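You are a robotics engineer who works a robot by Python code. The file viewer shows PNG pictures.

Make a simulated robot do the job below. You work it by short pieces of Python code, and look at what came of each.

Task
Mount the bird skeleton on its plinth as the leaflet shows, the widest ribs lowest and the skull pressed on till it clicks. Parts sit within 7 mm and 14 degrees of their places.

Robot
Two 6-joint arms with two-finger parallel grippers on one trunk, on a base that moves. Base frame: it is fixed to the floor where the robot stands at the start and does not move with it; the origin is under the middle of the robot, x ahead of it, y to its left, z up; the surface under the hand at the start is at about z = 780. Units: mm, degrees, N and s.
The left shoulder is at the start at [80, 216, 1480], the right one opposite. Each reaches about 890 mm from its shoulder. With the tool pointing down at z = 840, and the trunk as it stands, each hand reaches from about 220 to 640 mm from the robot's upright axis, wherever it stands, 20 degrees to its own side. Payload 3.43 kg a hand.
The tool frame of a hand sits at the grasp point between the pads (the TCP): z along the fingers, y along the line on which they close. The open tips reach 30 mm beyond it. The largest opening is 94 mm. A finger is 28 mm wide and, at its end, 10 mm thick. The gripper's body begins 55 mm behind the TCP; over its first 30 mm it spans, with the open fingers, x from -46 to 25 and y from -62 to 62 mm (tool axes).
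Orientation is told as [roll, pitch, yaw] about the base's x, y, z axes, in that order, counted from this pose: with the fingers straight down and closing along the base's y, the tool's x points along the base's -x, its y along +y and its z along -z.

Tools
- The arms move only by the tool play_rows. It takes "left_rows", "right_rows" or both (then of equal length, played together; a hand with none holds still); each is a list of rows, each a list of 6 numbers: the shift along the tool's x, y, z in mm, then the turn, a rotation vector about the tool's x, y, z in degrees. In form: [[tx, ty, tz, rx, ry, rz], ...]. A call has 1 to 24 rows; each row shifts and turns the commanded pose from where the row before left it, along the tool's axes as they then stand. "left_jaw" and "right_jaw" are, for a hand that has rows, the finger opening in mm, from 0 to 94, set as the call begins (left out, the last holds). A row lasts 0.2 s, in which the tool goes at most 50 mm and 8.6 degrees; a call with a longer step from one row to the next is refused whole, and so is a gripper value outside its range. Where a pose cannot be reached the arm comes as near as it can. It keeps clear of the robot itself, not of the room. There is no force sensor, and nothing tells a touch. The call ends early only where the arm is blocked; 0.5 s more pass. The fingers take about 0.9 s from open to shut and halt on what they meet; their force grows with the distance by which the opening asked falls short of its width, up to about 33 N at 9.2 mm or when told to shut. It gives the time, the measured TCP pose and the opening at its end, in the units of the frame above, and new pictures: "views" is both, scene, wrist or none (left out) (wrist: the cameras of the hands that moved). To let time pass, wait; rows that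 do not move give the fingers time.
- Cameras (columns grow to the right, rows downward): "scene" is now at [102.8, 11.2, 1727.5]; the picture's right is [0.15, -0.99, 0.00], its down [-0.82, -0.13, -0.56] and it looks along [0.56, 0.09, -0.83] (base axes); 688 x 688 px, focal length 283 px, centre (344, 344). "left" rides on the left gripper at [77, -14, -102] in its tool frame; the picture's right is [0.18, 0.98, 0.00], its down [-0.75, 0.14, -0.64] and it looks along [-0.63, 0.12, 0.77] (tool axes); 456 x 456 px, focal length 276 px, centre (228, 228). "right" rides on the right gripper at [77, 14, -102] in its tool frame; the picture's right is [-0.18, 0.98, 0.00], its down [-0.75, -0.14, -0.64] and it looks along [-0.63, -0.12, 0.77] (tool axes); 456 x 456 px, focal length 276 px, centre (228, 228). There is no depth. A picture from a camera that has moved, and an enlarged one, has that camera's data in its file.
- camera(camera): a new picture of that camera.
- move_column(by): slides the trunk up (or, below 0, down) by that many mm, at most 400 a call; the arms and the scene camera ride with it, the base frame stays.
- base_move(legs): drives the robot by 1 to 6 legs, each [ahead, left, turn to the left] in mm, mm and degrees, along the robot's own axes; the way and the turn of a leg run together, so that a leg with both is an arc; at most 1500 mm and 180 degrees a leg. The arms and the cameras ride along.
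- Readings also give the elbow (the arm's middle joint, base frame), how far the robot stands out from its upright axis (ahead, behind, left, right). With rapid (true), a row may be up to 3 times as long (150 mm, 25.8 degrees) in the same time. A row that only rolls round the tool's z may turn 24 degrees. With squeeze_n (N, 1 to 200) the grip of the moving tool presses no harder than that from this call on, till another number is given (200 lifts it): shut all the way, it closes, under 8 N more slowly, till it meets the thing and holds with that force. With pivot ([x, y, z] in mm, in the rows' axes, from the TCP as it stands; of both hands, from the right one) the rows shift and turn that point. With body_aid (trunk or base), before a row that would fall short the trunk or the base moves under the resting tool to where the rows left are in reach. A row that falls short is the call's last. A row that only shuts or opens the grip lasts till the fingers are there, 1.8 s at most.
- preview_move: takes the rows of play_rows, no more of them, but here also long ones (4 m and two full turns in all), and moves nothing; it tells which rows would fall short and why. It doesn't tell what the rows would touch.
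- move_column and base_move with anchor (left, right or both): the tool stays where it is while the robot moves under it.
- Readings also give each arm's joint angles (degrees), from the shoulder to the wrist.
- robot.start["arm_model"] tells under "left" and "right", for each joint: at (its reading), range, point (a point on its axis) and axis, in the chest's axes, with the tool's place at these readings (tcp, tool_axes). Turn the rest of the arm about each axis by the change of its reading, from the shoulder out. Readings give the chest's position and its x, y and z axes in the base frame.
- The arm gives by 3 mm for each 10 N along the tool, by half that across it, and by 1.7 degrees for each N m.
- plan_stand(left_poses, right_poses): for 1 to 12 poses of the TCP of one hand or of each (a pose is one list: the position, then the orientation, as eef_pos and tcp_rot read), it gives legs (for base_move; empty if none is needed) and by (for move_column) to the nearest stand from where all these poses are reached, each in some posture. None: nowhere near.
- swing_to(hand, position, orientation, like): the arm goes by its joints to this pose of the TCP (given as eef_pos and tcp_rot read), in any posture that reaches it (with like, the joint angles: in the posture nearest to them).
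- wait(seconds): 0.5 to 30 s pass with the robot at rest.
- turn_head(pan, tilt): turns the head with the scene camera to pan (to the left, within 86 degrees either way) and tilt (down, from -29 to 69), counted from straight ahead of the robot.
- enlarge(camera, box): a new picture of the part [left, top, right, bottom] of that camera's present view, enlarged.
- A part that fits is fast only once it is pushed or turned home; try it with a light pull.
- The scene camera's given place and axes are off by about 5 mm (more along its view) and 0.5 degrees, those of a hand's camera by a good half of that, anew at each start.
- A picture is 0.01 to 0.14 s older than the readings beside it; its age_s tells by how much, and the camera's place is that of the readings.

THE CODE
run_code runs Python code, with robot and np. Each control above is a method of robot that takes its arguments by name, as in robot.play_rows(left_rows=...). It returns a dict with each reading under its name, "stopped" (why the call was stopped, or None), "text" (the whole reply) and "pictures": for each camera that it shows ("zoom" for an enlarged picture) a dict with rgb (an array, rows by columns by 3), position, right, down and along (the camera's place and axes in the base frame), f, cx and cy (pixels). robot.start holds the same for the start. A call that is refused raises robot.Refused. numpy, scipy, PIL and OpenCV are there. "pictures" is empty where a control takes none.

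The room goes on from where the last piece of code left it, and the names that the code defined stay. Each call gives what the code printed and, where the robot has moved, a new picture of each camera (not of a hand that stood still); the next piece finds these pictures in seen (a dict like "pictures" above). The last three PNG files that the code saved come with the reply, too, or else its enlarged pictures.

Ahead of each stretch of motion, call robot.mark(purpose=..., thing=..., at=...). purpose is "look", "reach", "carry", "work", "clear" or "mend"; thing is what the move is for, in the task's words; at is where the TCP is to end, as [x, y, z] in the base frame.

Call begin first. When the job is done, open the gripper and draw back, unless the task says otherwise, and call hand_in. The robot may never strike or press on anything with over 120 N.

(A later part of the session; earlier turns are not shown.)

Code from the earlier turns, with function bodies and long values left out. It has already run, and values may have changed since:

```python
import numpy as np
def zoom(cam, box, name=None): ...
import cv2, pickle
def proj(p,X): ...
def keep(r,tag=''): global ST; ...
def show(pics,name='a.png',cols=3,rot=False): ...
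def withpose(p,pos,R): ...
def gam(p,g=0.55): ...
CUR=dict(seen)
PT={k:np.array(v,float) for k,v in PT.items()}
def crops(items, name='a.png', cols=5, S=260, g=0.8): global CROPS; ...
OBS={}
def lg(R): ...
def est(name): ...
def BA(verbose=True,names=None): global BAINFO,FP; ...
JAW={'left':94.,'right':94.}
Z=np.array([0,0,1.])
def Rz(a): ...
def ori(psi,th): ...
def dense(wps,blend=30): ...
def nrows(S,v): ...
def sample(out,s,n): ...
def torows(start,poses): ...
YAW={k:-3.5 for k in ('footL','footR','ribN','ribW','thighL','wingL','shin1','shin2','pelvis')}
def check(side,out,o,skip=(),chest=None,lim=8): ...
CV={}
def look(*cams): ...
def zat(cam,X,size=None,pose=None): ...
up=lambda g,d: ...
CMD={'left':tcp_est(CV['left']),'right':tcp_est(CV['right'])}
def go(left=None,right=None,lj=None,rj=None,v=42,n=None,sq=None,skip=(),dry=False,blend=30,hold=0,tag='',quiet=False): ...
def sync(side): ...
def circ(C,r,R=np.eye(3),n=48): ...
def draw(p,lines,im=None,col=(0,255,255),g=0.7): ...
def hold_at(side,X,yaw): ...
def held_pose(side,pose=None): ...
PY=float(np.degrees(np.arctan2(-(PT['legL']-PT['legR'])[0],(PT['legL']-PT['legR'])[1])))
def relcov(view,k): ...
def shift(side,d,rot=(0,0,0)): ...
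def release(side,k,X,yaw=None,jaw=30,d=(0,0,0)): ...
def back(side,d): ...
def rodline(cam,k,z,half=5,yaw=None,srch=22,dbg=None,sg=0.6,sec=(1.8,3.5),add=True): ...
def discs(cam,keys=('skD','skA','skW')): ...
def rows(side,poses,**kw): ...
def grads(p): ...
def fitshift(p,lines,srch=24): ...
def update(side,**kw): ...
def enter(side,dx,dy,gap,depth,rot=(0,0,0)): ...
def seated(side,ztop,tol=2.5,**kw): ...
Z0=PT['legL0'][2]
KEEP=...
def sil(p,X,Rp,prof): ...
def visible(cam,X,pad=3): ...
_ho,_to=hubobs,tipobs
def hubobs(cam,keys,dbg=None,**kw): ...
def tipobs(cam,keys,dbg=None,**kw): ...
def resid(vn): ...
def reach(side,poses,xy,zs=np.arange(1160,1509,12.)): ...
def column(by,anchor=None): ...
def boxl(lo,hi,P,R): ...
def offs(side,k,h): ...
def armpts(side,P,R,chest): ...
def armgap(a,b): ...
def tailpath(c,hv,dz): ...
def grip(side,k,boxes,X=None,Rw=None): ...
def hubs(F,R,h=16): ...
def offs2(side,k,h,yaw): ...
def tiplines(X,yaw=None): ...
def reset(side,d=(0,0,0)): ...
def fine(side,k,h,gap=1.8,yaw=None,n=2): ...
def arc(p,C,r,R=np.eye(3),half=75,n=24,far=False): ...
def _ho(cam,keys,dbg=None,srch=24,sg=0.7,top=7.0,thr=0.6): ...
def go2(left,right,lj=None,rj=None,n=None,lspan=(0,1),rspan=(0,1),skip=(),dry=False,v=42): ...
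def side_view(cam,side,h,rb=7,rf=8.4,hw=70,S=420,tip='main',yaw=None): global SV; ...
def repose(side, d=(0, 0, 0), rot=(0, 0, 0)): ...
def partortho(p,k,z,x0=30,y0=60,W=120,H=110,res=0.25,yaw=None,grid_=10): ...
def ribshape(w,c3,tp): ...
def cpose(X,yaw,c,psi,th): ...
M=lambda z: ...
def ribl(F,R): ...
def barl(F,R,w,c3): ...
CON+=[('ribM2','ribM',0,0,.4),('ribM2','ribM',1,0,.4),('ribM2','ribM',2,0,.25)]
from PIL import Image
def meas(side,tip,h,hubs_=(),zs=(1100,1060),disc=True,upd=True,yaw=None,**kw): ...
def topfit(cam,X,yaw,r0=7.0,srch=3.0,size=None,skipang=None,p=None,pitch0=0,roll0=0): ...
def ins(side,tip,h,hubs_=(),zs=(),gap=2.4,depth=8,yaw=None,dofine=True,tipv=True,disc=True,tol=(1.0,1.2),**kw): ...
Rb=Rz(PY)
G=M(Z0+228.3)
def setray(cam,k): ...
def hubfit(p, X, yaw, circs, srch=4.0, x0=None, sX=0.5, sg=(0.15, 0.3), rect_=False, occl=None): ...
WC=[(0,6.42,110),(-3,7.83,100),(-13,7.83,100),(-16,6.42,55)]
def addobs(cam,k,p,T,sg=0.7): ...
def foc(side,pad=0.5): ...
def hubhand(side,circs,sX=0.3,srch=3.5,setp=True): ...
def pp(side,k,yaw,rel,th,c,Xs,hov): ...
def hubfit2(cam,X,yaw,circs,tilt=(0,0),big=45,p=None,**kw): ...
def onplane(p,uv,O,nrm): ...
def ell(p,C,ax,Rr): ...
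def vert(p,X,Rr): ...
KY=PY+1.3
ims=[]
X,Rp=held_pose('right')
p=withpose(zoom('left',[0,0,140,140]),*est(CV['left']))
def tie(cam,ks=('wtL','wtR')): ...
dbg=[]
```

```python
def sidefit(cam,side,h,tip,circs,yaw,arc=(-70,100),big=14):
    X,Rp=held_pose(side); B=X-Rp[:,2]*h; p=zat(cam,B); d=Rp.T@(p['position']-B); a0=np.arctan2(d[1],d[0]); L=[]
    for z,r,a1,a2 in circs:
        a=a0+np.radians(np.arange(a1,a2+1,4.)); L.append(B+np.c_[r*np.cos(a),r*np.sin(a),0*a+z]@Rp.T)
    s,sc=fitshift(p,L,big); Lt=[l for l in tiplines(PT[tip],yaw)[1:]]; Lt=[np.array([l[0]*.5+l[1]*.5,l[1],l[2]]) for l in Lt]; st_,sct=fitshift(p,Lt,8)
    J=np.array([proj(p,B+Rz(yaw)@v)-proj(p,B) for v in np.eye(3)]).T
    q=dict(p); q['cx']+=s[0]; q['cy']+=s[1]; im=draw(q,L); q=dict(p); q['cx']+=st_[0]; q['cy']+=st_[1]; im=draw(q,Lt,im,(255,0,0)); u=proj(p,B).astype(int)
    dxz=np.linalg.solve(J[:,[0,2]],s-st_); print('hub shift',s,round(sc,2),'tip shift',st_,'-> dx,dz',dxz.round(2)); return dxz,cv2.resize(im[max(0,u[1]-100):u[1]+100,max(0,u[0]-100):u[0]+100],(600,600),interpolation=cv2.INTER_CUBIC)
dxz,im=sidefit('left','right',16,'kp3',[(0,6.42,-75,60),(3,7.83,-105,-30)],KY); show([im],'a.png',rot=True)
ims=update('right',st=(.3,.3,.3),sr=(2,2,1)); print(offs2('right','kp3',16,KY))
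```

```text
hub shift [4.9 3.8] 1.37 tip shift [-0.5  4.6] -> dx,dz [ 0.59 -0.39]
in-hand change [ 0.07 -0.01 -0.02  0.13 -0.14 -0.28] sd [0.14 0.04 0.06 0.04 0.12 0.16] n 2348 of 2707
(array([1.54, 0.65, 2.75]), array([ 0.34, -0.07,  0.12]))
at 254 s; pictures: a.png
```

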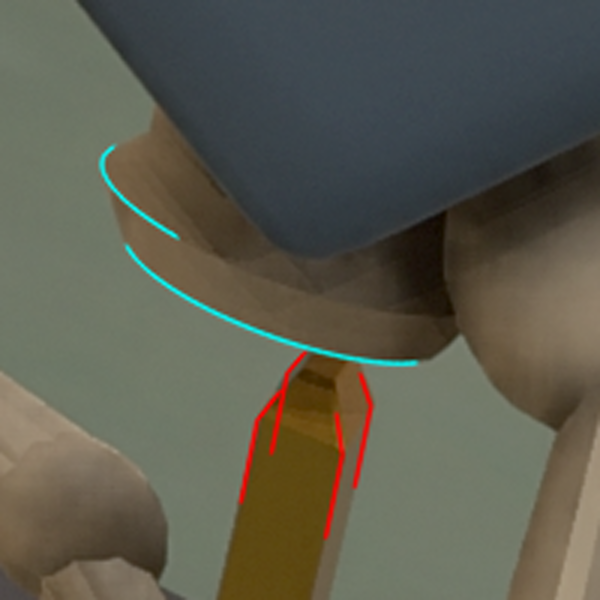

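```python
repose('right',d=(0.45,0,0))
rows('right',[shift('right',[-1.8,-0.6,-0.3])])
def keelobs():
    look('right','left'); hubobs('right',['jaw']); discs('right'); tie('right'); tie('left'); rodline('left','main',1075,half=4); hubobs('left',['jaw']); discs('left'); BA(False); sync('right')
import io,contextlib
def quiet(f,*a,**k):
    with contextlib.redirect_stdout(io.StringIO()) as b: r=f(*a,**k)
    print('\n'.join(l for l in b.getvalue().split('\n') if l.startswith(('rms','sync','no fit')))); return r
quiet(keelobs); e,tl=offs2('right','kp3',16,KY); dxz,im=sidefit('left','right',16,'kp3',[(0,6.42,-75,60),(3,7.83,-105,-30)],KY); e[0]+=dxz[0]; print(e,tl); ims=[im]
if abs(e[0])<1.0 and abs(e[1])<1.2:
    rows('right',[shift('right',[-e[0]*.8,-e[1]*.8,-z]) for z in (1.2,3,5.5,8)])
    quiet(keelobs); update('right',st=(.3,.3,.3),sr=(2,2,1)); print(offs2('right','kp3',16,KY)); X,Rp=held_pose('right'); B=X-Rp[:,2]*16; p=zat('left',B-Z*5)
    ims.append(draw(p,[circ(B,6.42),circ(B-Z*12.5,7)]))
show(ims,'a.png',rot=True)
```

```text
right t 254.7 read-cmd [-1.41  0.06 -0.22] [0.03 0.03 0.09] open 13.0  
rms [0.82, 0.91, 0.43, 0.51, 0.76, 0.41] bad []
sync right [ 0.01 -0.06 -0.72] [-0.01 -0.01 -0.03]
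hub shift [5.3 0.8] 1.38 tip shift [-0.3  1.9] -> dx,dz [ 0.6  -0.44]
[0.71 0.01 1.79] [0.21 0.05 0.37]
right t 256.0 read-cmd [ 0.64 -0.63  0.2 ] [0.04 0.04 0.12] open 13.0  
rms [0.83, 0.91, 0.45, 0.51, 0.77, 0.41] bad []
sync right [0.26 0.43 0.8 ] [-0.01  0.01 -0.01]
in-hand change [ 0.07 -0.02 -0.03  0.16 -0.11 -0.29] sd [0.14 0.04 0.06 0.04 0.12 0.16] n 2302 of 2707
(array([-0.16,  0.48, -5.37]), array([ 0.35, -0.05,  0.08]))
at 256 s; pictures: scene, right, a.png
```

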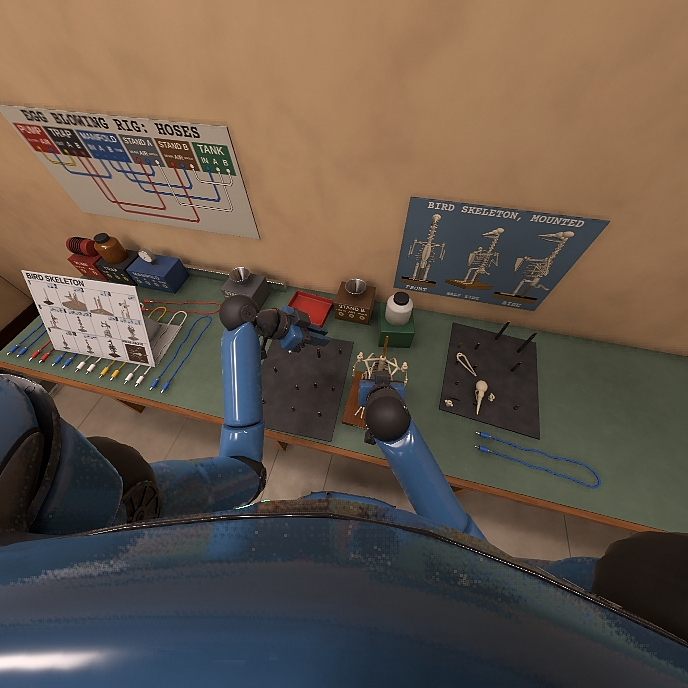

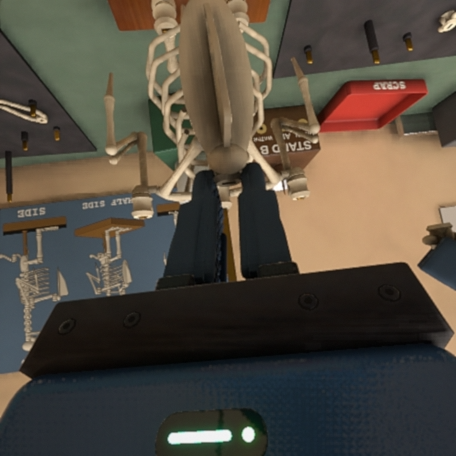

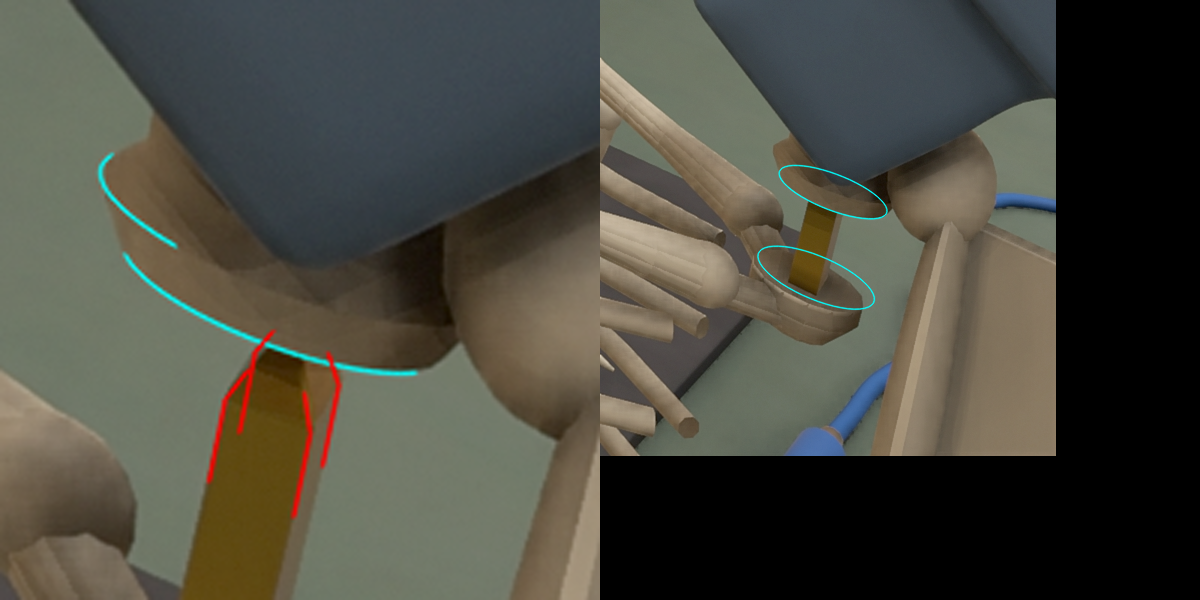

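```python
rows('right',[shift('right',[0.7*z/13,-0.3,-z]) for z in (4,9,12,13)])
look('left','right'); ims=update('right',st=(.3,.3,.3),sr=(2,2,1)); p=zat('left',PT['kp3']-Z*14); show([gam(p,.6)]+ims[:1],'a.png',rot=True)
```

```text
right t 257.0 read-cmd [-1.18 -0.88 -0.3 ] [0.05 0.03 0.13] open 13.0  
in-hand change [ 0.03 -0.03 -0.1   0.34 -0.9  -1.28] sd [0.15 0.05 0.07 0.05 0.14 0.2 ] n 2316 of 2707
at 257 s; pictures: scene, right, a.png
```

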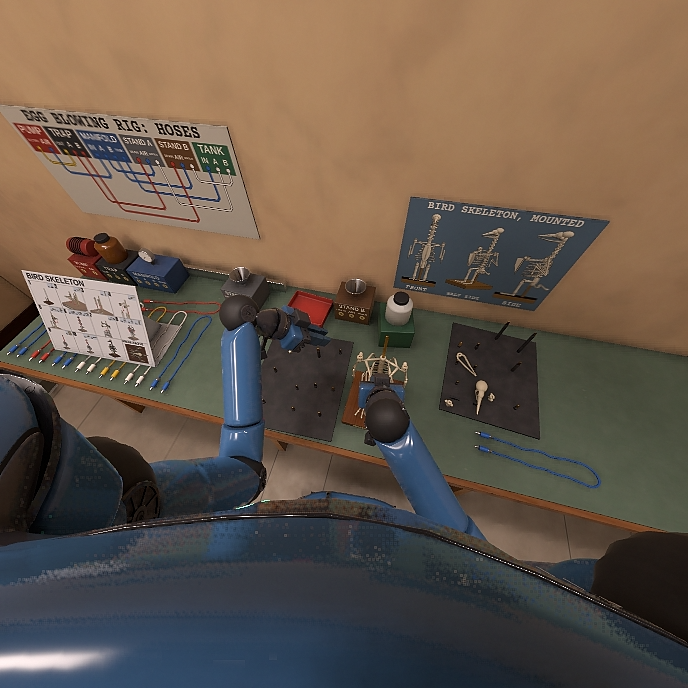

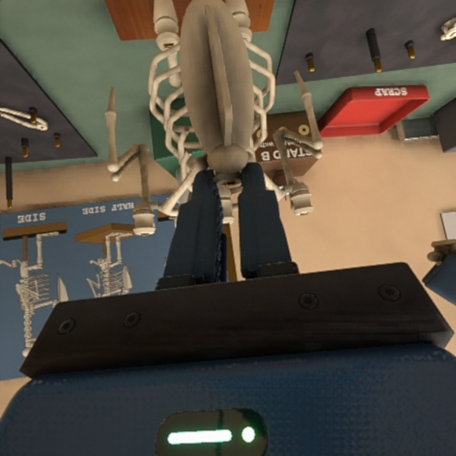

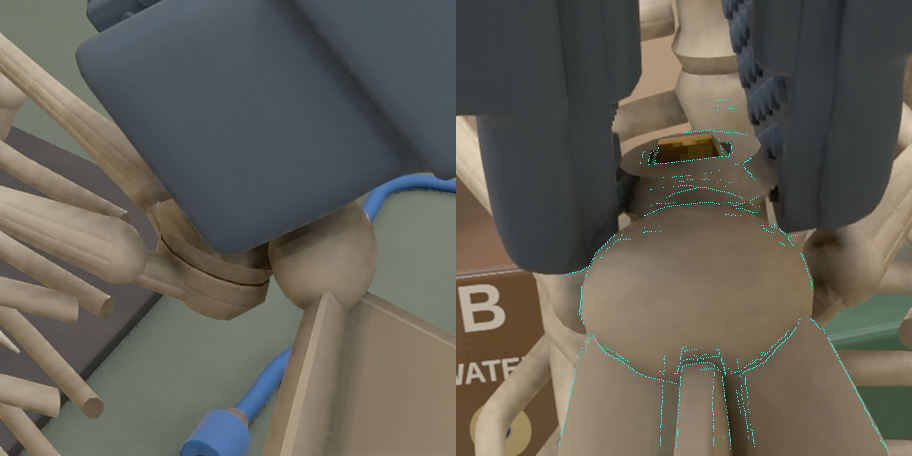

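```python
release('right','keel',PT['kp3']-Z*2,yaw=KY,jaw=28)
look('left'); p=zat('left',PT['kp3']-Z*14); show([gam(p,.6)],'a.png',rot=True)
gC=cpose(PT['vC'],YAW['vC'],(0,0,-6.8),55,45); P0,R0c=CMD['right']
RW=[(P0+[0,0,24],R0c,10),(P0+[12,-90,30],ori(8,45),50),(gC[0]+[-12,25,130],gC[1],50),up(gC,38)]
hv=hold_at('left',PT['main']+Z*(18+6),PY)
LW=[(*hold_at('left',PT['main']+[0,40,40],PY),25),(*up(hv,7),5),hv]
go2(LW,RW,lspan=(0.3,1),dry=True)
```

```text
released 257.8 28.3
left joint margin 8.0  {'held': (2.2, 'main', 0.98)}
right joint margin 8.2  {'tipA': (6.2, 'keel', 0.0), 'tipB': (6.3, 'girdle', 0.0)}
rows 13 arm gap 108 at 0 every row is in reach
at 258 s; pictures: scene, right, a.png
```

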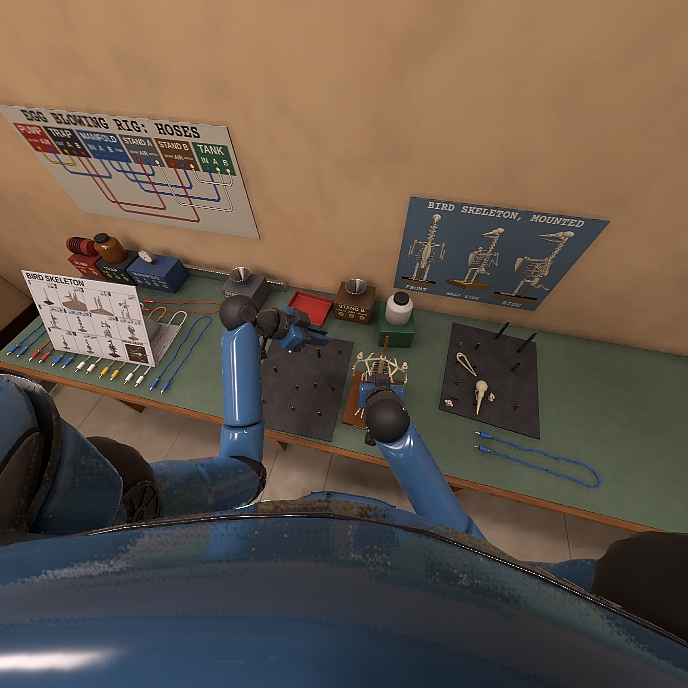

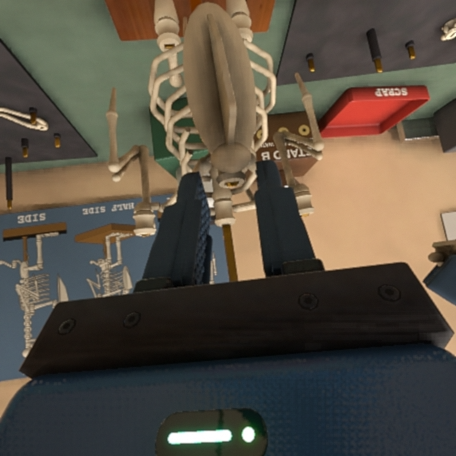

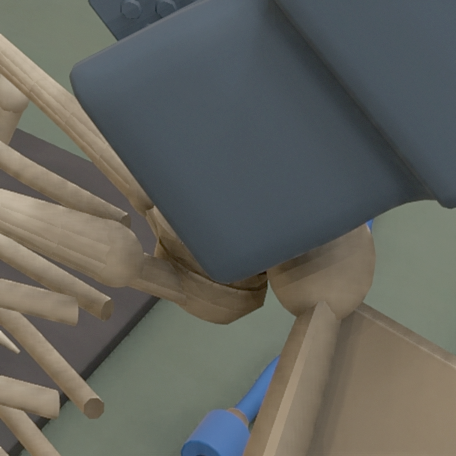

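```python
robot.mark(purpose='carry',thing='neck vertebra',at=hold_at('left',M(Z0+246.3),PY)[0].round(1).tolist())
go2(LW,RW,lspan=(0.25,1),n=16)
look('left','right','scene'); dbg=[]
tipobs('left',['main'],dbg); rodline('left','main',1105,dbg=dbg,half=4); rodline('left','main',1075,dbg=dbg,half=4); hubobs('left',['jaw'],dbg); discs('left')
hubobs('right',['vC','jaw'],dbg); discs('right'); discs('scene'); hubobs('scene',['vD','jaw']); rodline('scene','main',1070,dbg=dbg)
BA(False); sync('left'); sync('right'); ims=update('left',st=(.3,.3,.3),sr=(1.5,1.5,1.5))
print(offs2('left','main',18,PY),relcov(CV['left'],'main'),resid(CV['left']))
X,Rp=held_pose('left'); p=zat('scene',X-Z*15); ims.append(cv2.resize(draw(p,vert(p,X,Rp)[1:5]+tiplines(PT['main']))[269:419,269:419],(456,456))[::-1,::-1]); ims.append(gam(CUR['right'],.7))
crops(dbg,'b.png',S=200); show(ims,'c.png',rot=True); side_view('left','left',18,hw=110)
```

```text
left joint margin 8.0  {'held': (2.2, 'main', 0.98)}
right joint margin 8.2  {'tipA': (6.2, 'keel', 0.0), 'tipB': (6.3, 'girdle', 0.0)}
rows 16 arm gap 106 at 1 every row is in reach
left t 261.5 read-cmd [0.68 0.07 1.16] [-0.09 -0.08  0.04] open 14.9
right t 261.5 read-cmd [-1.16 -1.64  0.25] [-0.23  0.02 -0.01] open 28.3
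no fit left jaw 0.42
discs []
discs ['skD', 'skA']
discs []
rms [0.82, 0.91, 0.45, 0.51, 0.78, 0.41] bad []
sync left [-0.05  0.17  0.42] [-0.17 -0.05  0.02]
sync right [-1.25 -1.24  0.32] [-0.2   0.05 -0.13]
in-hand change [ 0.03 -0.01 -0.08 -0.18  0.16 -0.19] sd [0.12 0.13 0.06 0.19 0.22 0.23] n 1027 of 1698
(array([-0.05,  0.03,  6.33]), array([-0.25,  0.19, -0.02])) [0.21 0.31 0.18] {'main': [0.4, -0.1], 'main@l123_1105': [-0.1, -0.0], 'main@l123_1075': [-0.2, -0.0]}
B px [204.35 251.74] tip px [222.49 120.65] per mm xyz [[15.4, 8.1], [15.3, -4.7], [-2.8, 20.9]] ray [ 0.61 -0.69 -0.39] [ 0. -0.]
at 261 s; pictures: scene, right, left, b.png, c.png, a.png
```

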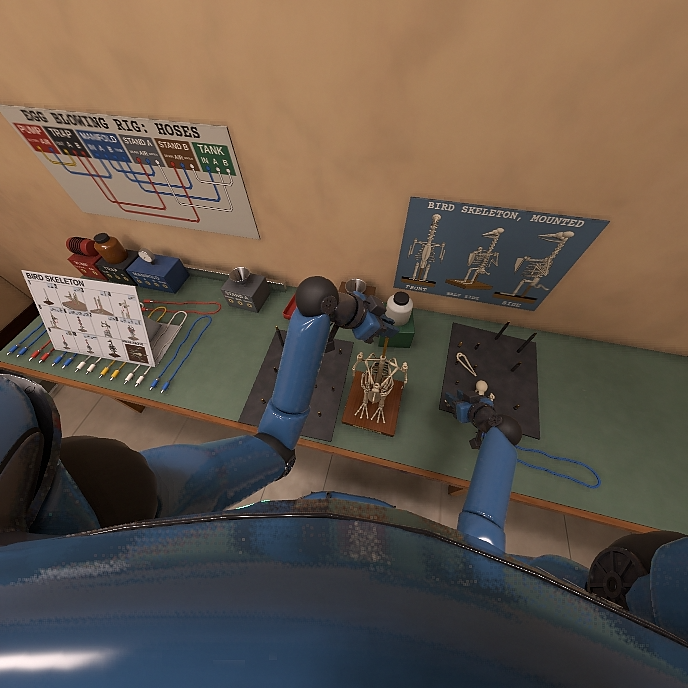

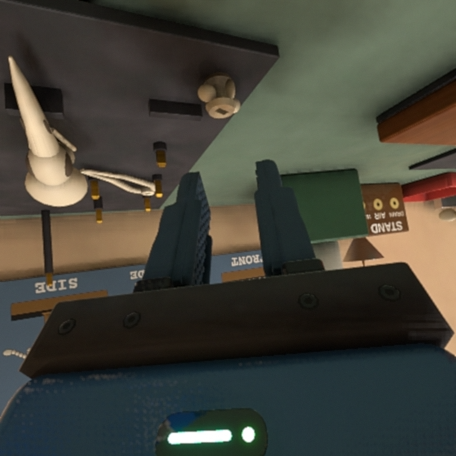

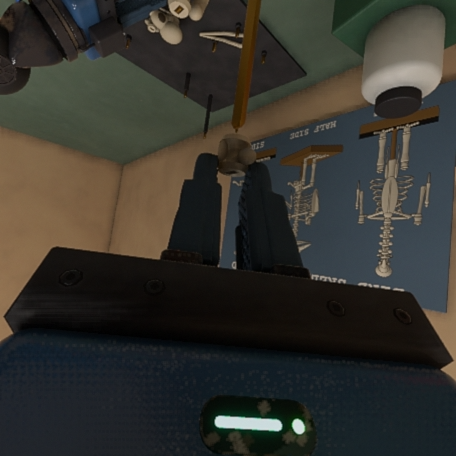

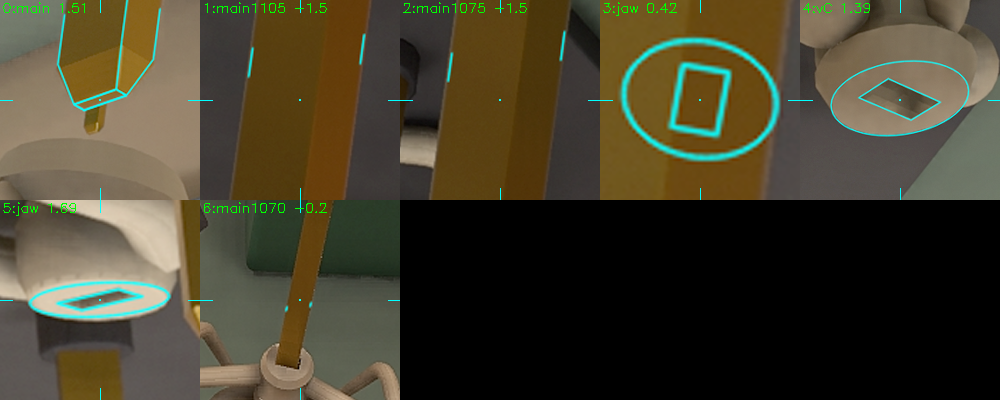

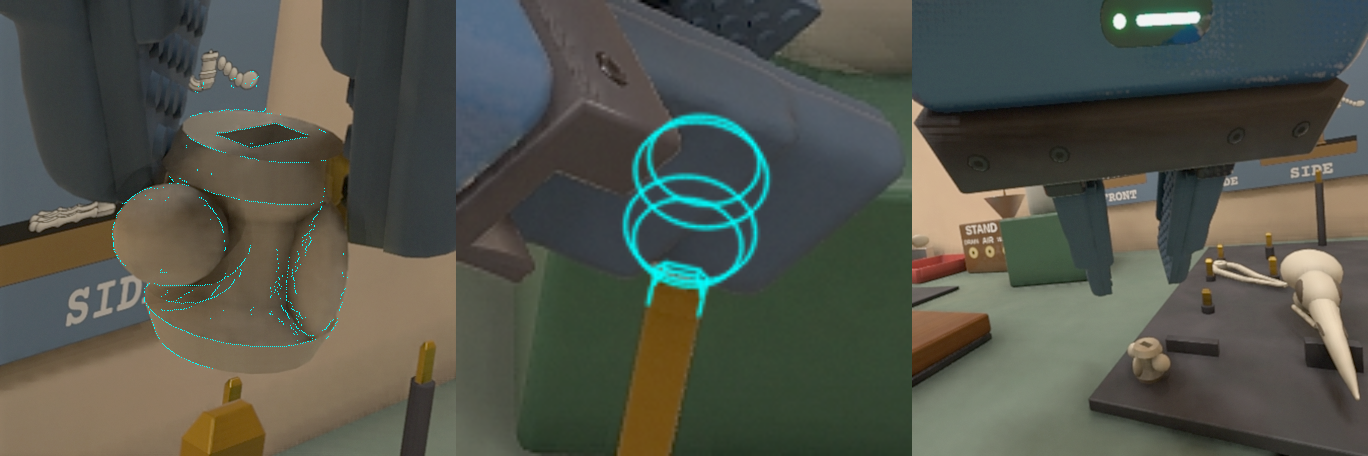

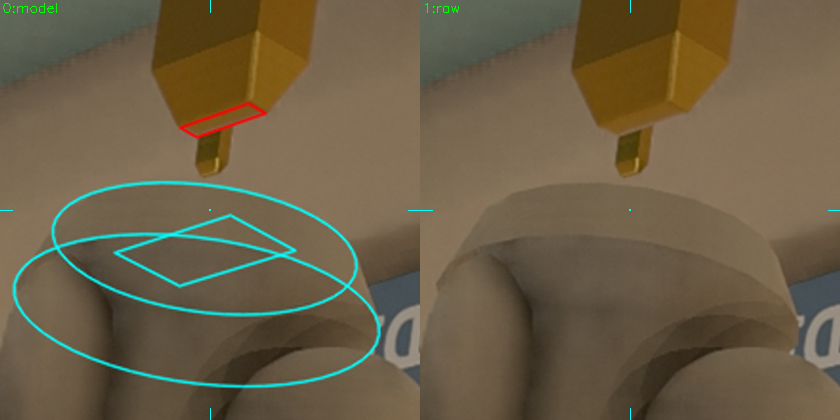

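```python
KEEP['sk_r1']=(CV['right'],zoom('right',[0,50,170,220])); KEEP['jaw_r1']=(CV['right'],zoom('right',[76,140,172,236])); KEEP['sk_r1b']=(CV['right'],zoom('right',[10,115,110,215]))
KEEP['sk_l1']=(CV['left'],zoom('left',[135,0,211,76])); KEEP['jaw_l1']=(CV['left'],zoom('left',[190,0,266,76]))
rows('left',[shift('left',[0,0,-z]) for z in (3,5.5,8,11,14)])
look('left'); rodline('left','main',1105,half=4); rodline('left','main',1075,half=4); BA(False); sync('left'); ims=update('left',st=(.3,.3,.3),sr=(1.5,1.5,1.5)); print(offs2('left','main',18,PY))
show(ims+[gam(KEEP[k][1],.7) for k in ('sk_r1','sk_r1b','jaw_r1','sk_l1','jaw_l1')],'a.png',rot=True)
```

```text
left t 262.7 read-cmd [-0.87 -0.    0.04] [-0.04 -0.02 -0.05] open 14.9  
rms [0.82, 0.9, 0.45, 0.51, 0.78, 0.4] bad []
sync left [-0.19 -0.27  0.02] [-0.09 -0.08 -0.12]
in-hand change [ 0.02 -0.   -0.07 -0.18  0.2  -0.16] sd [0.13 0.13 0.06 0.19 0.22 0.23] n 1015 of 1698
(array([-0.18, -0.32, -7.62]), array([-0.33,  0.14, -0.11]))
at 263 s; pictures: scene, left, a.png
```

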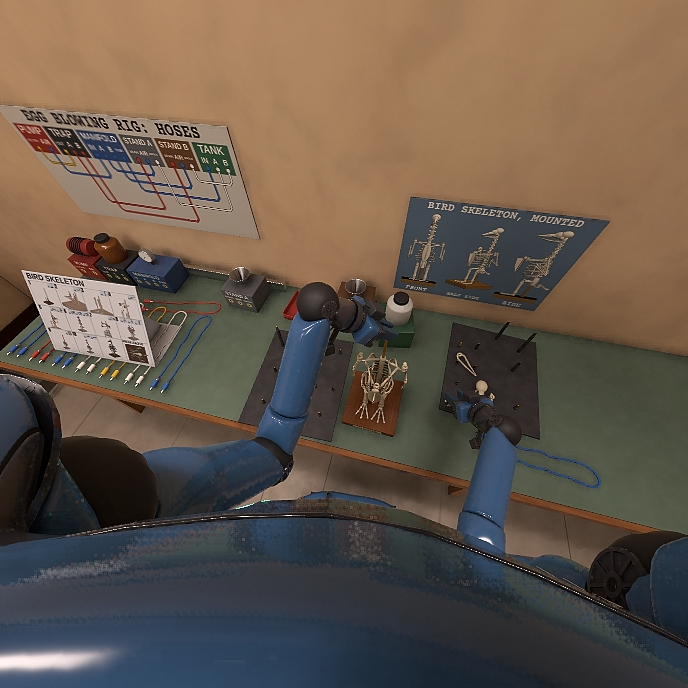

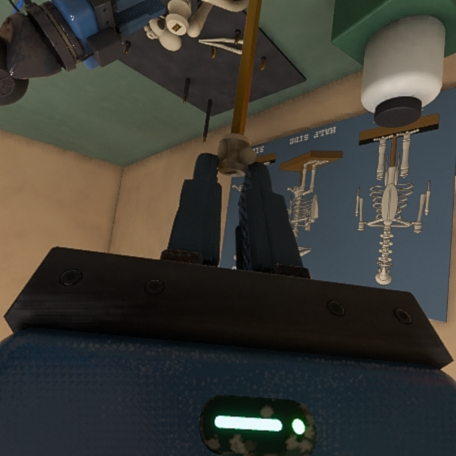

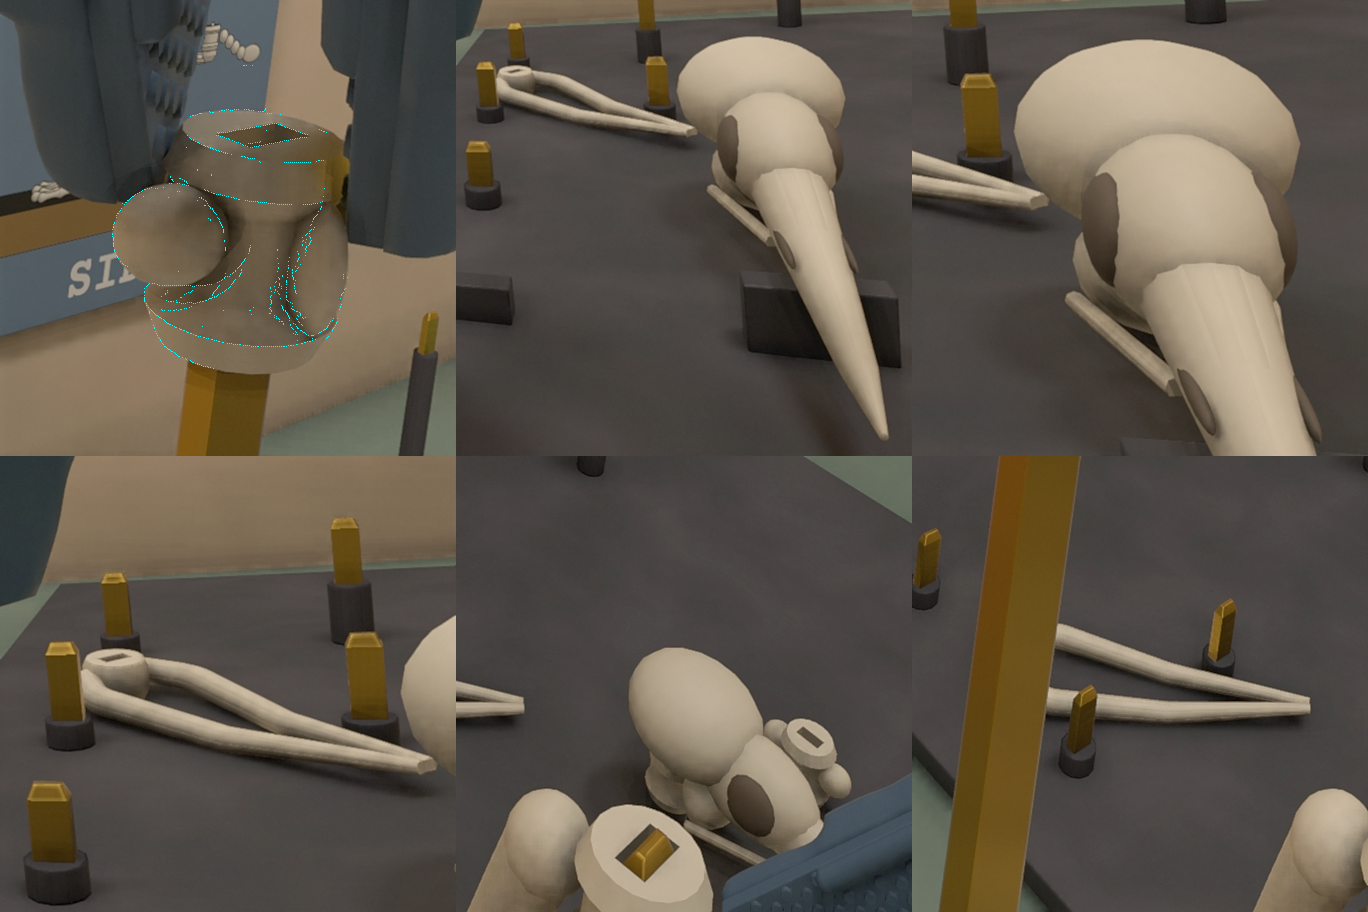

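```python
def slide(side,ztop,box,v=22,yaw=None):
    go(**{side:[hold_at(side,M(Z0+ztop-0.7),PY if yaw is None else yaw)]},skip=('main',),v=v)
    look(side); ims=update(side,st=(.4,.4,.6),sr=(1.5,1.5,1.5)); BA(False); sync(side); X,Rp=held_pose(side); print('top above Z0',X[2]-Z0,X[:2]-PT['main'][:2],lg(Rp@Rz(PY).T))
    show([gam(zoom(side,box),.6)],'a.png',rot=True)
slide('left',246.3,[190,95,290,195])
```

```text
left joint margin 15.0  {'tipA': (7.3, 'girdle', 0.95), 'tipB': (7.0, 'girdle', 0.95), 'held': (-6.7, 'girdle', 0.95)}
left t 264.3 read-cmd [0.64 0.4  0.48] [-0.05  0.26 -0.17] open 14.9 chest z 1445.0
in-hand change [ 0.11 -0.27 -0.14 -0.21  0.96  0.49] sd [0.15 0.17 0.08 0.2  0.22 0.28] n 979 of 1698
rms [0.82, 0.9, 0.45, 0.51, 0.78, 0.4] bad []
sync left [0.95 0.49 1.17] [-0.08  0.29 -0.11]
top above Z0 246.6807283048371 [0.86 0.18] [-0.02  1.05  0.54]
at 264 s; pictures: scene, left, a.png
```

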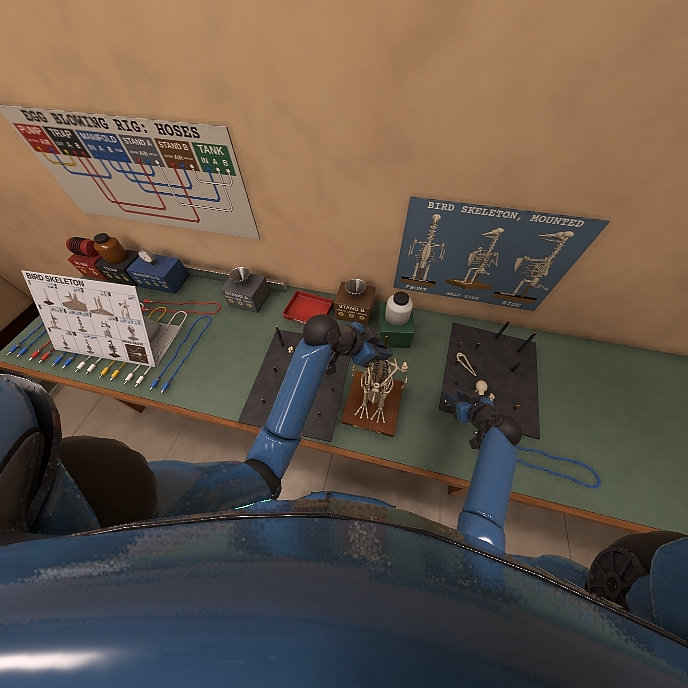

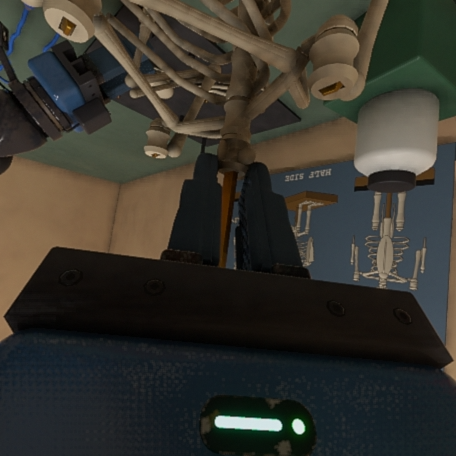

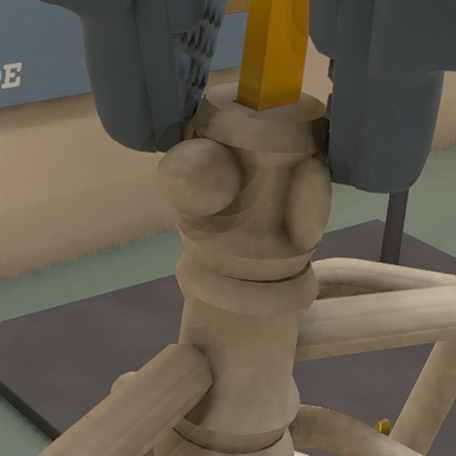

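```python
release('left','vA',M(Z0+246.4),jaw=28)
gB=cpose(PT['vB'],YAW['vB'],(0,0,-6.8),-55,45); gC=cpose(PT['vC'],YAW['vC'],(0,0,-6.8),55,45)
b=back('left',55); LW=[(*b,20),(np.array([655,320,1060.]),ori(-25,45),60),(gB[0]+[-12,-12,110],gB[1],40),up(gB,30)]
RW=[(*up(gC,14),8),gC]
go2(LW,RW,rspan=(0.3,0.95),dry=True)
Image.fromarray(np.zeros((8,8,3),np.uint8)).save('a.png')
```

```text
released 265.3 27.9
left joint margin 21.0  {'tipA': (5.9, 'vA', 0.0), 'tipB': (4.8, 'vA', 0.0), 'fingB': (5.9, 'main', 0.0)}
right joint margin 13.6  {'tipA': (5.5, 'vC', 0.94), 'tipB': (5.4, 'vC', 0.94)}
rows 20 arm gap 222 at 0 every row is in reach
at 265 s; pictures: scene, left, a.png
```

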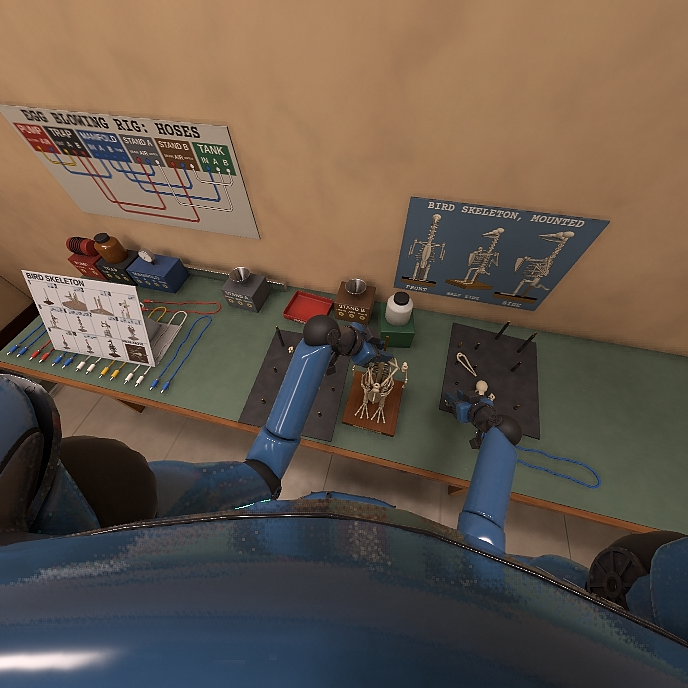

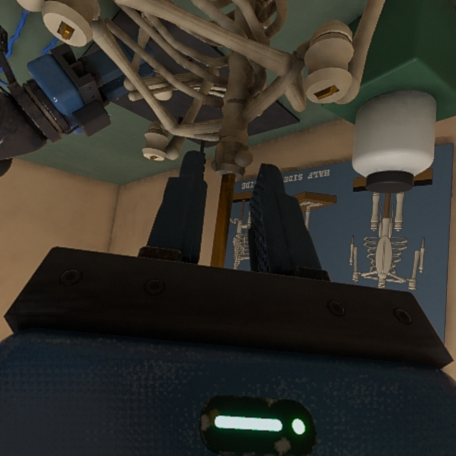

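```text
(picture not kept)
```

```python
look('right'); hubobs('right',['vC','jaw']); discs('right'); BA(False); sync('right')
gC=cpose(PT['vC'],YAW['vC'],(0,0,-6.8),55,45); RW=[(*up(gC,14),8),gC]
robot.mark(purpose='reach',thing='neck vertebra',at=gC[0].round(1).tolist())
go2(LW,RW,rspan=(0.3,0.95))
look('left','right','scene'); dbg=[]
_ho('left',['vB'],dbg,srch=50); _ho('right',['vC'],dbg,srch=40); hubobs('right',['jaw'],dbg); discs('right'); discs('left')
BA(False); sync('left'); sync('right')
P,R=CMD['right']; cr=Rz(YAW['vC']+55).T@(P+R@[13.5,0,29.7]-PT['vC']); print('right corner',cr)
pr=zat('right',PT['vC']-Z*8); pl=zat('left',PT['vB']-Z*8)
KEEP['sk_r2']=(CV['right'],zoom('right',[0,110,170,280])); KEEP['sk_r2b']=(CV['right'],zoom('right',[10,160,110,260]))
show([draw(pr,vert(pr,PT['vC'],Rz(YAW['vC']))),draw(pl,vert(pl,PT['vB'],Rz(YAW['vB']))),gam(KEEP['sk_r2'][1],.7)],'a.png',rot=True); crops(dbg,'b.png',S=200)
```

```text
discs ['skD', 'skA']
rms [0.82, 0.9, 0.44, 0.52, 0.78, 0.4] bad []
sync right [0.15 0.44 0.12] [-0.01  0.06 -0.02]
left joint margin 21.0  {'tipA': (5.9, 'vA', 0.0), 'tipB': (4.8, 'vA', 0.0), 'fingB': (5.9, 'main', 0.0)}
right joint margin 13.7  {'tipA': (5.5, 'vC', 0.94), 'tipB': (5.4, 'vC', 0.94)}
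rows 20 arm gap 221 at 0 every row is in reach
left t 269.7 read-cmd [0.76 3.08 1.7 ] [ 0.31 -0.29 -0.06] open 27.9
right t 269.7 read-cmd [-0.96  0.76  0.  ] [-0.27  0.11 -0.21] open 28.3
discs ['skD', 'skA']
discs []
rms [0.82, 0.9, 0.44, 0.51, 0.78, 0.4] bad []
sync left [1.06 2.42 2.04] [ 0.39 -0.33 -0.03]
sync right [-0.44  0.63 -0.28] [-0.25  0.06 -0.18]
right corner [-0.27  0.6  -7.09]
at 270 s; pictures: scene, right, left, a.png, b.png
```

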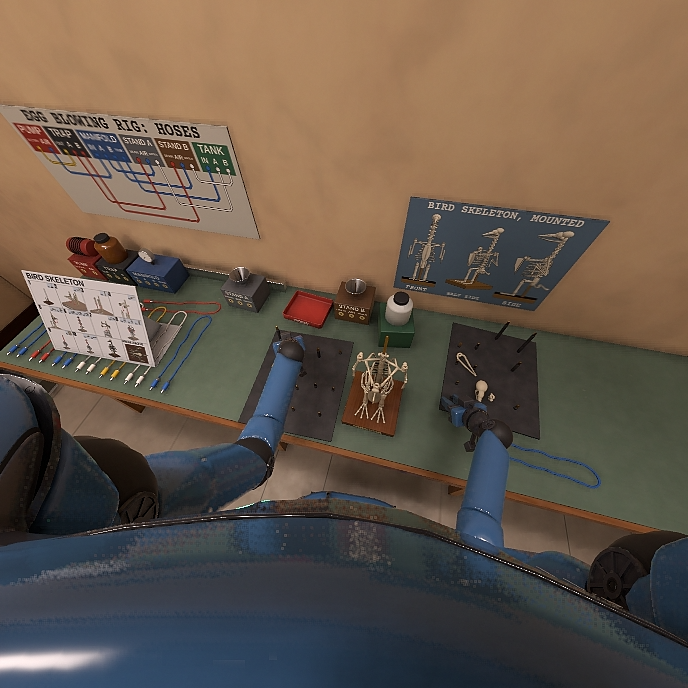

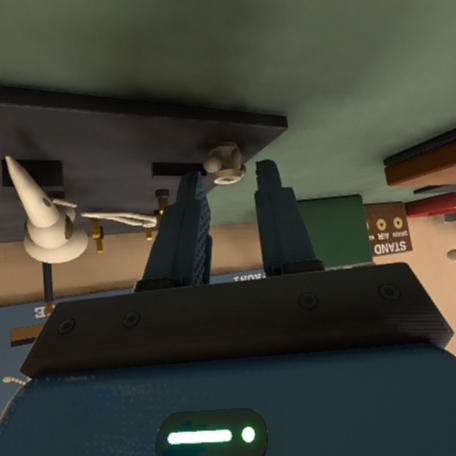

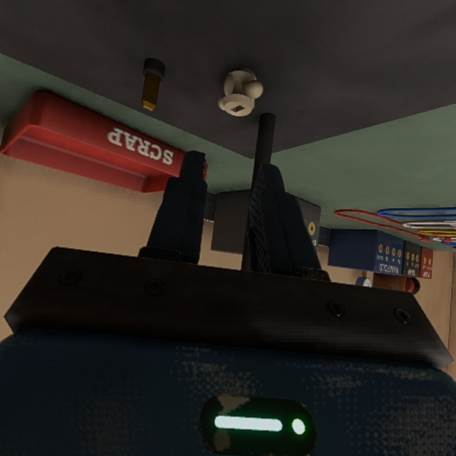

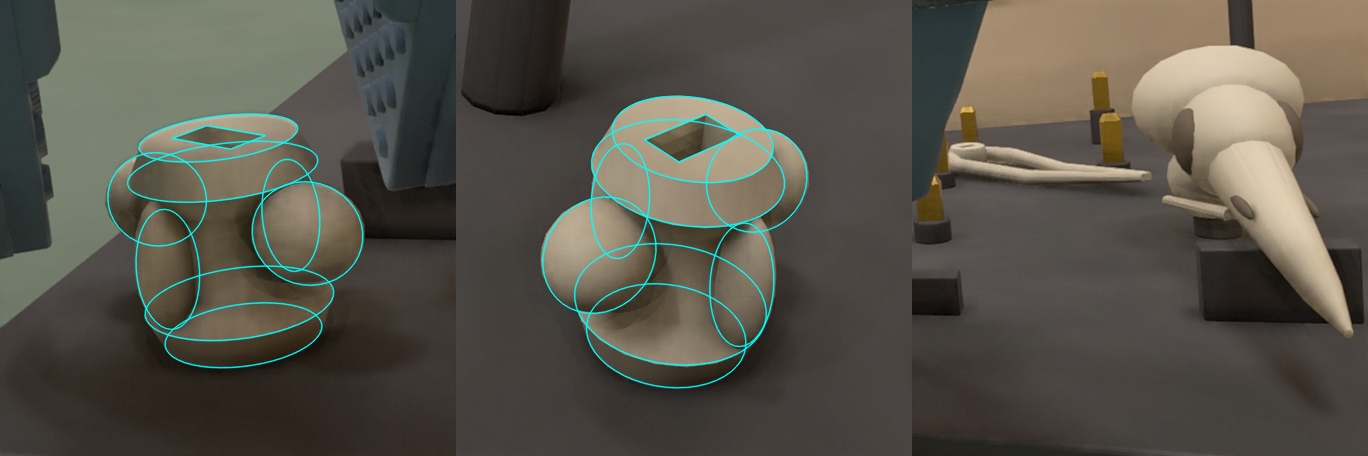

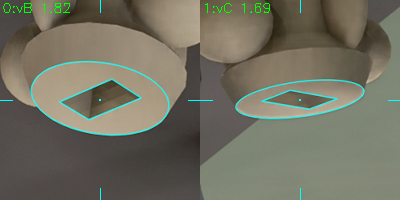

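```python
gB=cpose(PT['vB'],YAW['vB'],(0,0,-6.8),-55,45)
tr=(CMD['right'][0]+Rz(YAW['vC']+55)@[0.2,-0.55,0.2],CMD['right'][1])
pl=dense([CMD['left'],(*up(gB,14),6),gB]); check('left',pl[0],JAW['left'])
r=keep(robot.play_rows(right_rows=torows(CMD['right'],[tr])+[[0]*6]*4,left_rows=torows(CMD['left'],sample(*pl,5)),right_jaw=0,squeeze_n=18)); CMD['right']=tr; CMD['left']=gB; JAW['right']=r['right_opening']; print(r['time'],r['left_opening'],r['right_opening'],r['stopped'])
look('left','right'); dbg=[]
def dup(k): PT[k+'2']=PT[k].copy(); YAW[k+'2']=YAW[k]; CON.extend([(k+'2',k,0,0,0.4),(k+'2',k,1,0,0.4),(k+'2',k,2,0,0.15)])
dup('vC'); _ho('right',['vC2'],dbg,srch=30); discs('right'); hubobs('right',['jaw'],dbg); _ho('left',['vB'],dbg,srch=40); BA(False); sync('left'); sync('right'); print(PT['vC2']-PT['vC'])
P,R=CMD['left']; cl=Rz(YAW['vB']-55).T@(P+R@[13.5,0,29.7]-PT['vB']); print('left corner',cl)
pr=zat('right',PT['vC']-Z*8); pl=zat('left',PT['vB']-Z*8)
show([draw(pr,vert(pr,PT['vC2'],Rz(YAW['vC']))),gam(pr,.7),draw(pl,vert(pl,PT['vB'],Rz(YAW['vB'])))],'a.png',rot=True); crops(dbg,'b.png',S=200)
```

```text
left joint margin 25.4  {'tipA': (5.3, 'vB', 0.93), 'tipB': (5.2, 'vB', 0.93)}
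271.0 27.9 15.2 None
discs ['skD', 'skA']
rms [0.82, 0.91, 0.44, 0.53, 0.77, 0.4] bad []
sync left [-0.68 -0.33 -0.54] [-0.03 -0.   -0.02]
sync right [ 0.66 -0.09 -0.4 ] [0.62 0.19 0.03]
[-0.27  0.04 -0.12]
left corner [-0.77  0.03 -7.33]
at 271 s; pictures: scene, right, left, a.png, b.png
```

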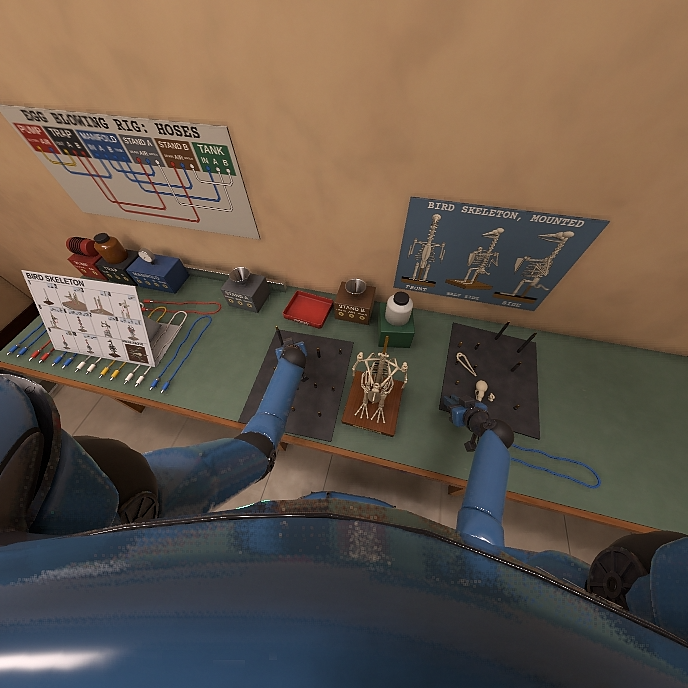

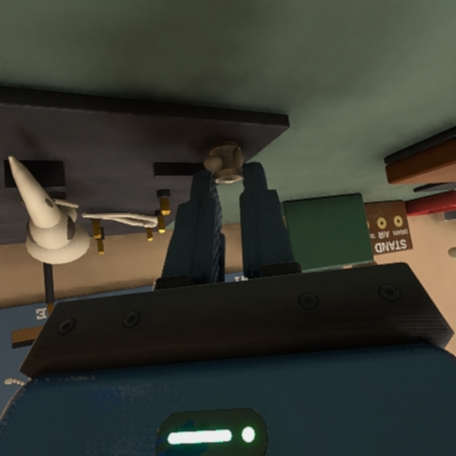

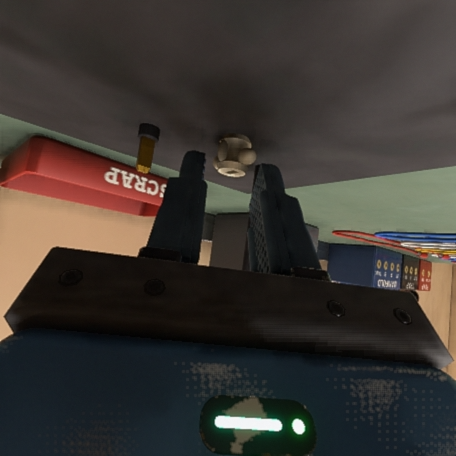

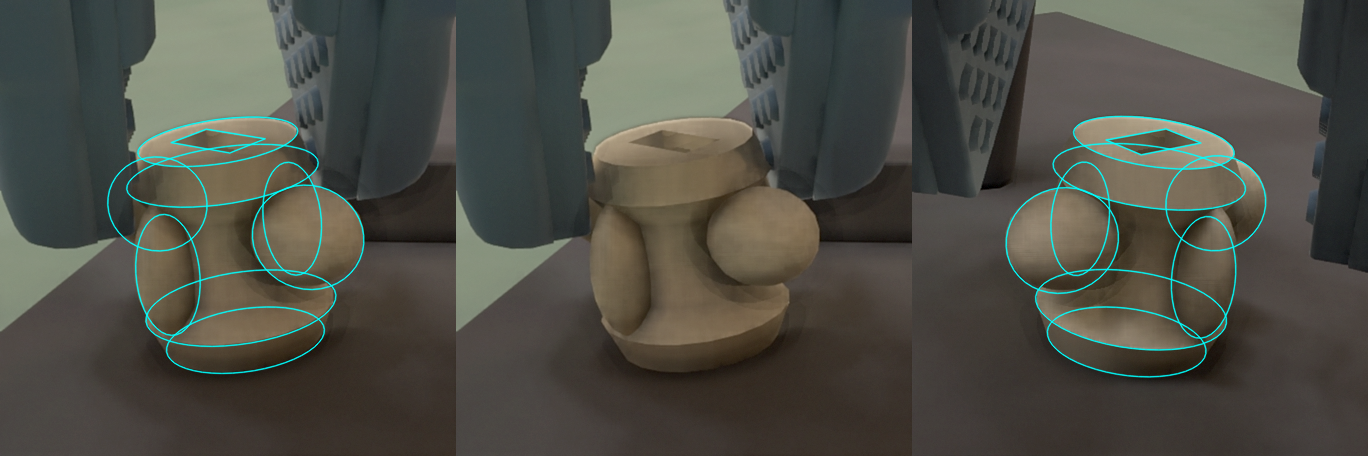

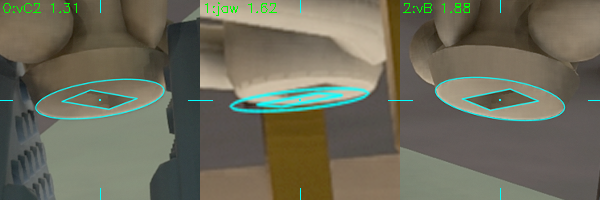

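```python
OBS.pop((CV['right'],'jaw')); BA(False); sync('right')
grip('right','vC',[[190,125,265,200]],X=PT['vC2'],Rw=Rz(YAW['vC']))
hv=hold_at('right',PT['main']+Z*(18+6),PY); P0,R0c=CMD['right']
RW=[(P0+Z*45,R0c,25),(*hold_at('right',[632,-20,1085],-18),70),(*hold_at('right',PT['main']+[0,-40,40],PY),25),(*up(hv,7),5),hv]
LW=[(CMD['left'][0]+Rz(YAW['vB']-55)@[0.7,0,0.4],CMD['left'][1])]
robot.mark(purpose='carry',thing='neck vertebra',at=hold_at('right',M(Z0+264.4),PY)[0].round(1).tolist())
pl=dense([CMD['right']]+RW); check('right',pl[0],JAW['right']); n=nrows(pl[1][-1],42); rr=torows(CMD['right'],sample(*pl,n)); lr=torows(CMD['left'],LW)+[[0]*6]*(n-1)
t=robot.preview_move(right_rows=rr,left_rows=lr)['text']; print(n,t); assert 'every row is in reach' in t
r=keep(robot.play_rows(right_rows=rr,left_rows=lr,left_jaw=0,squeeze_n=18)); CMD['right']=hv; CMD['left']=LW[0]; JAW['left']=r['left_opening']; print(r['time'],r['left_opening'],r['right_opening'],r['stopped'])
look('left','right'); dbg=[]; dup('vB'); _ho('left',['vB2'],dbg,srch=30)
tipobs('right',['main'],dbg); rodline('right','main',1105,dbg=dbg,half=4); rodline('right','main',1075,dbg=dbg,half=4); discs('right')
BA(False); sync('left'); sync('right'); ims=update('right',st=(.3,.3,.3),sr=(1.5,1.5,1.5)); print(PT['vB2']-PT['vB'])
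print(offs2('right','main',18,PY),relcov(CV['right'],'main'),resid(CV['right']))
pl=zat('left',PT['vB']-Z*8); ims.append(draw(pl,vert(pl,PT['vB2'],Rz(YAW['vB']))))
crops(dbg,'b.png',S=200); show(ims,'c.png',rot=True); side_view('right','right',18,hw=110)
```

```text
rms [0.82, 0.9, 0.44, 0.53, 0.77, 0.4] bad []
sync right [-0.4  -0.42  0.35] [-0.11 -0.08 -0.  ]
in hand [ 8.65  0.03 24.76] 
right joint margin 8.8  {'held': (2.2, 'main', 0.99)}
16 every row is in reach
274.7 14.9 15.2 None
discs ['skD', 'skA', 'skW']
rms [0.82, 0.9, 0.44, 0.53, 0.77, 0.4] bad []
sync left [-0.14 -0.57 -0.46] [0.05 0.03 0.04]
sync right [-3.8   1.08 -1.59] [-0.11 -0.32  0.16]
in-hand change [ 0.16  0.22 -0.04  0.   -0.06 -0.2 ] sd [0.12 0.13 0.06 0.18 0.21 0.2 ] n 1187 of 1378
[ 0.2  -0.31 -0.  ]
(array([-3.52,  0.77,  4.39]), array([-0.07, -0.39, -0.04])) [0.26 0.23 0.16] {'main': [0.1, -0.1], 'main@r129_1105': [0.5, -0.1], 'main@r129_1075': [-0.6, 0.1], 'skD': [-0.1, 0.2], 'skA': [-0.0, 0.0], 'skW': [0.2, -0.1]}
B px [215.43 251.23] tip px [138.55 185.27] per mm xyz [[-15.5, 7.6], [14.6, 4.4], [2.7, 20.7]] ray [ 0.6   0.71 -0.37] [-0. -0.]
at 275 s; pictures: scene, right, left, b.png, c.png, a.png
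```

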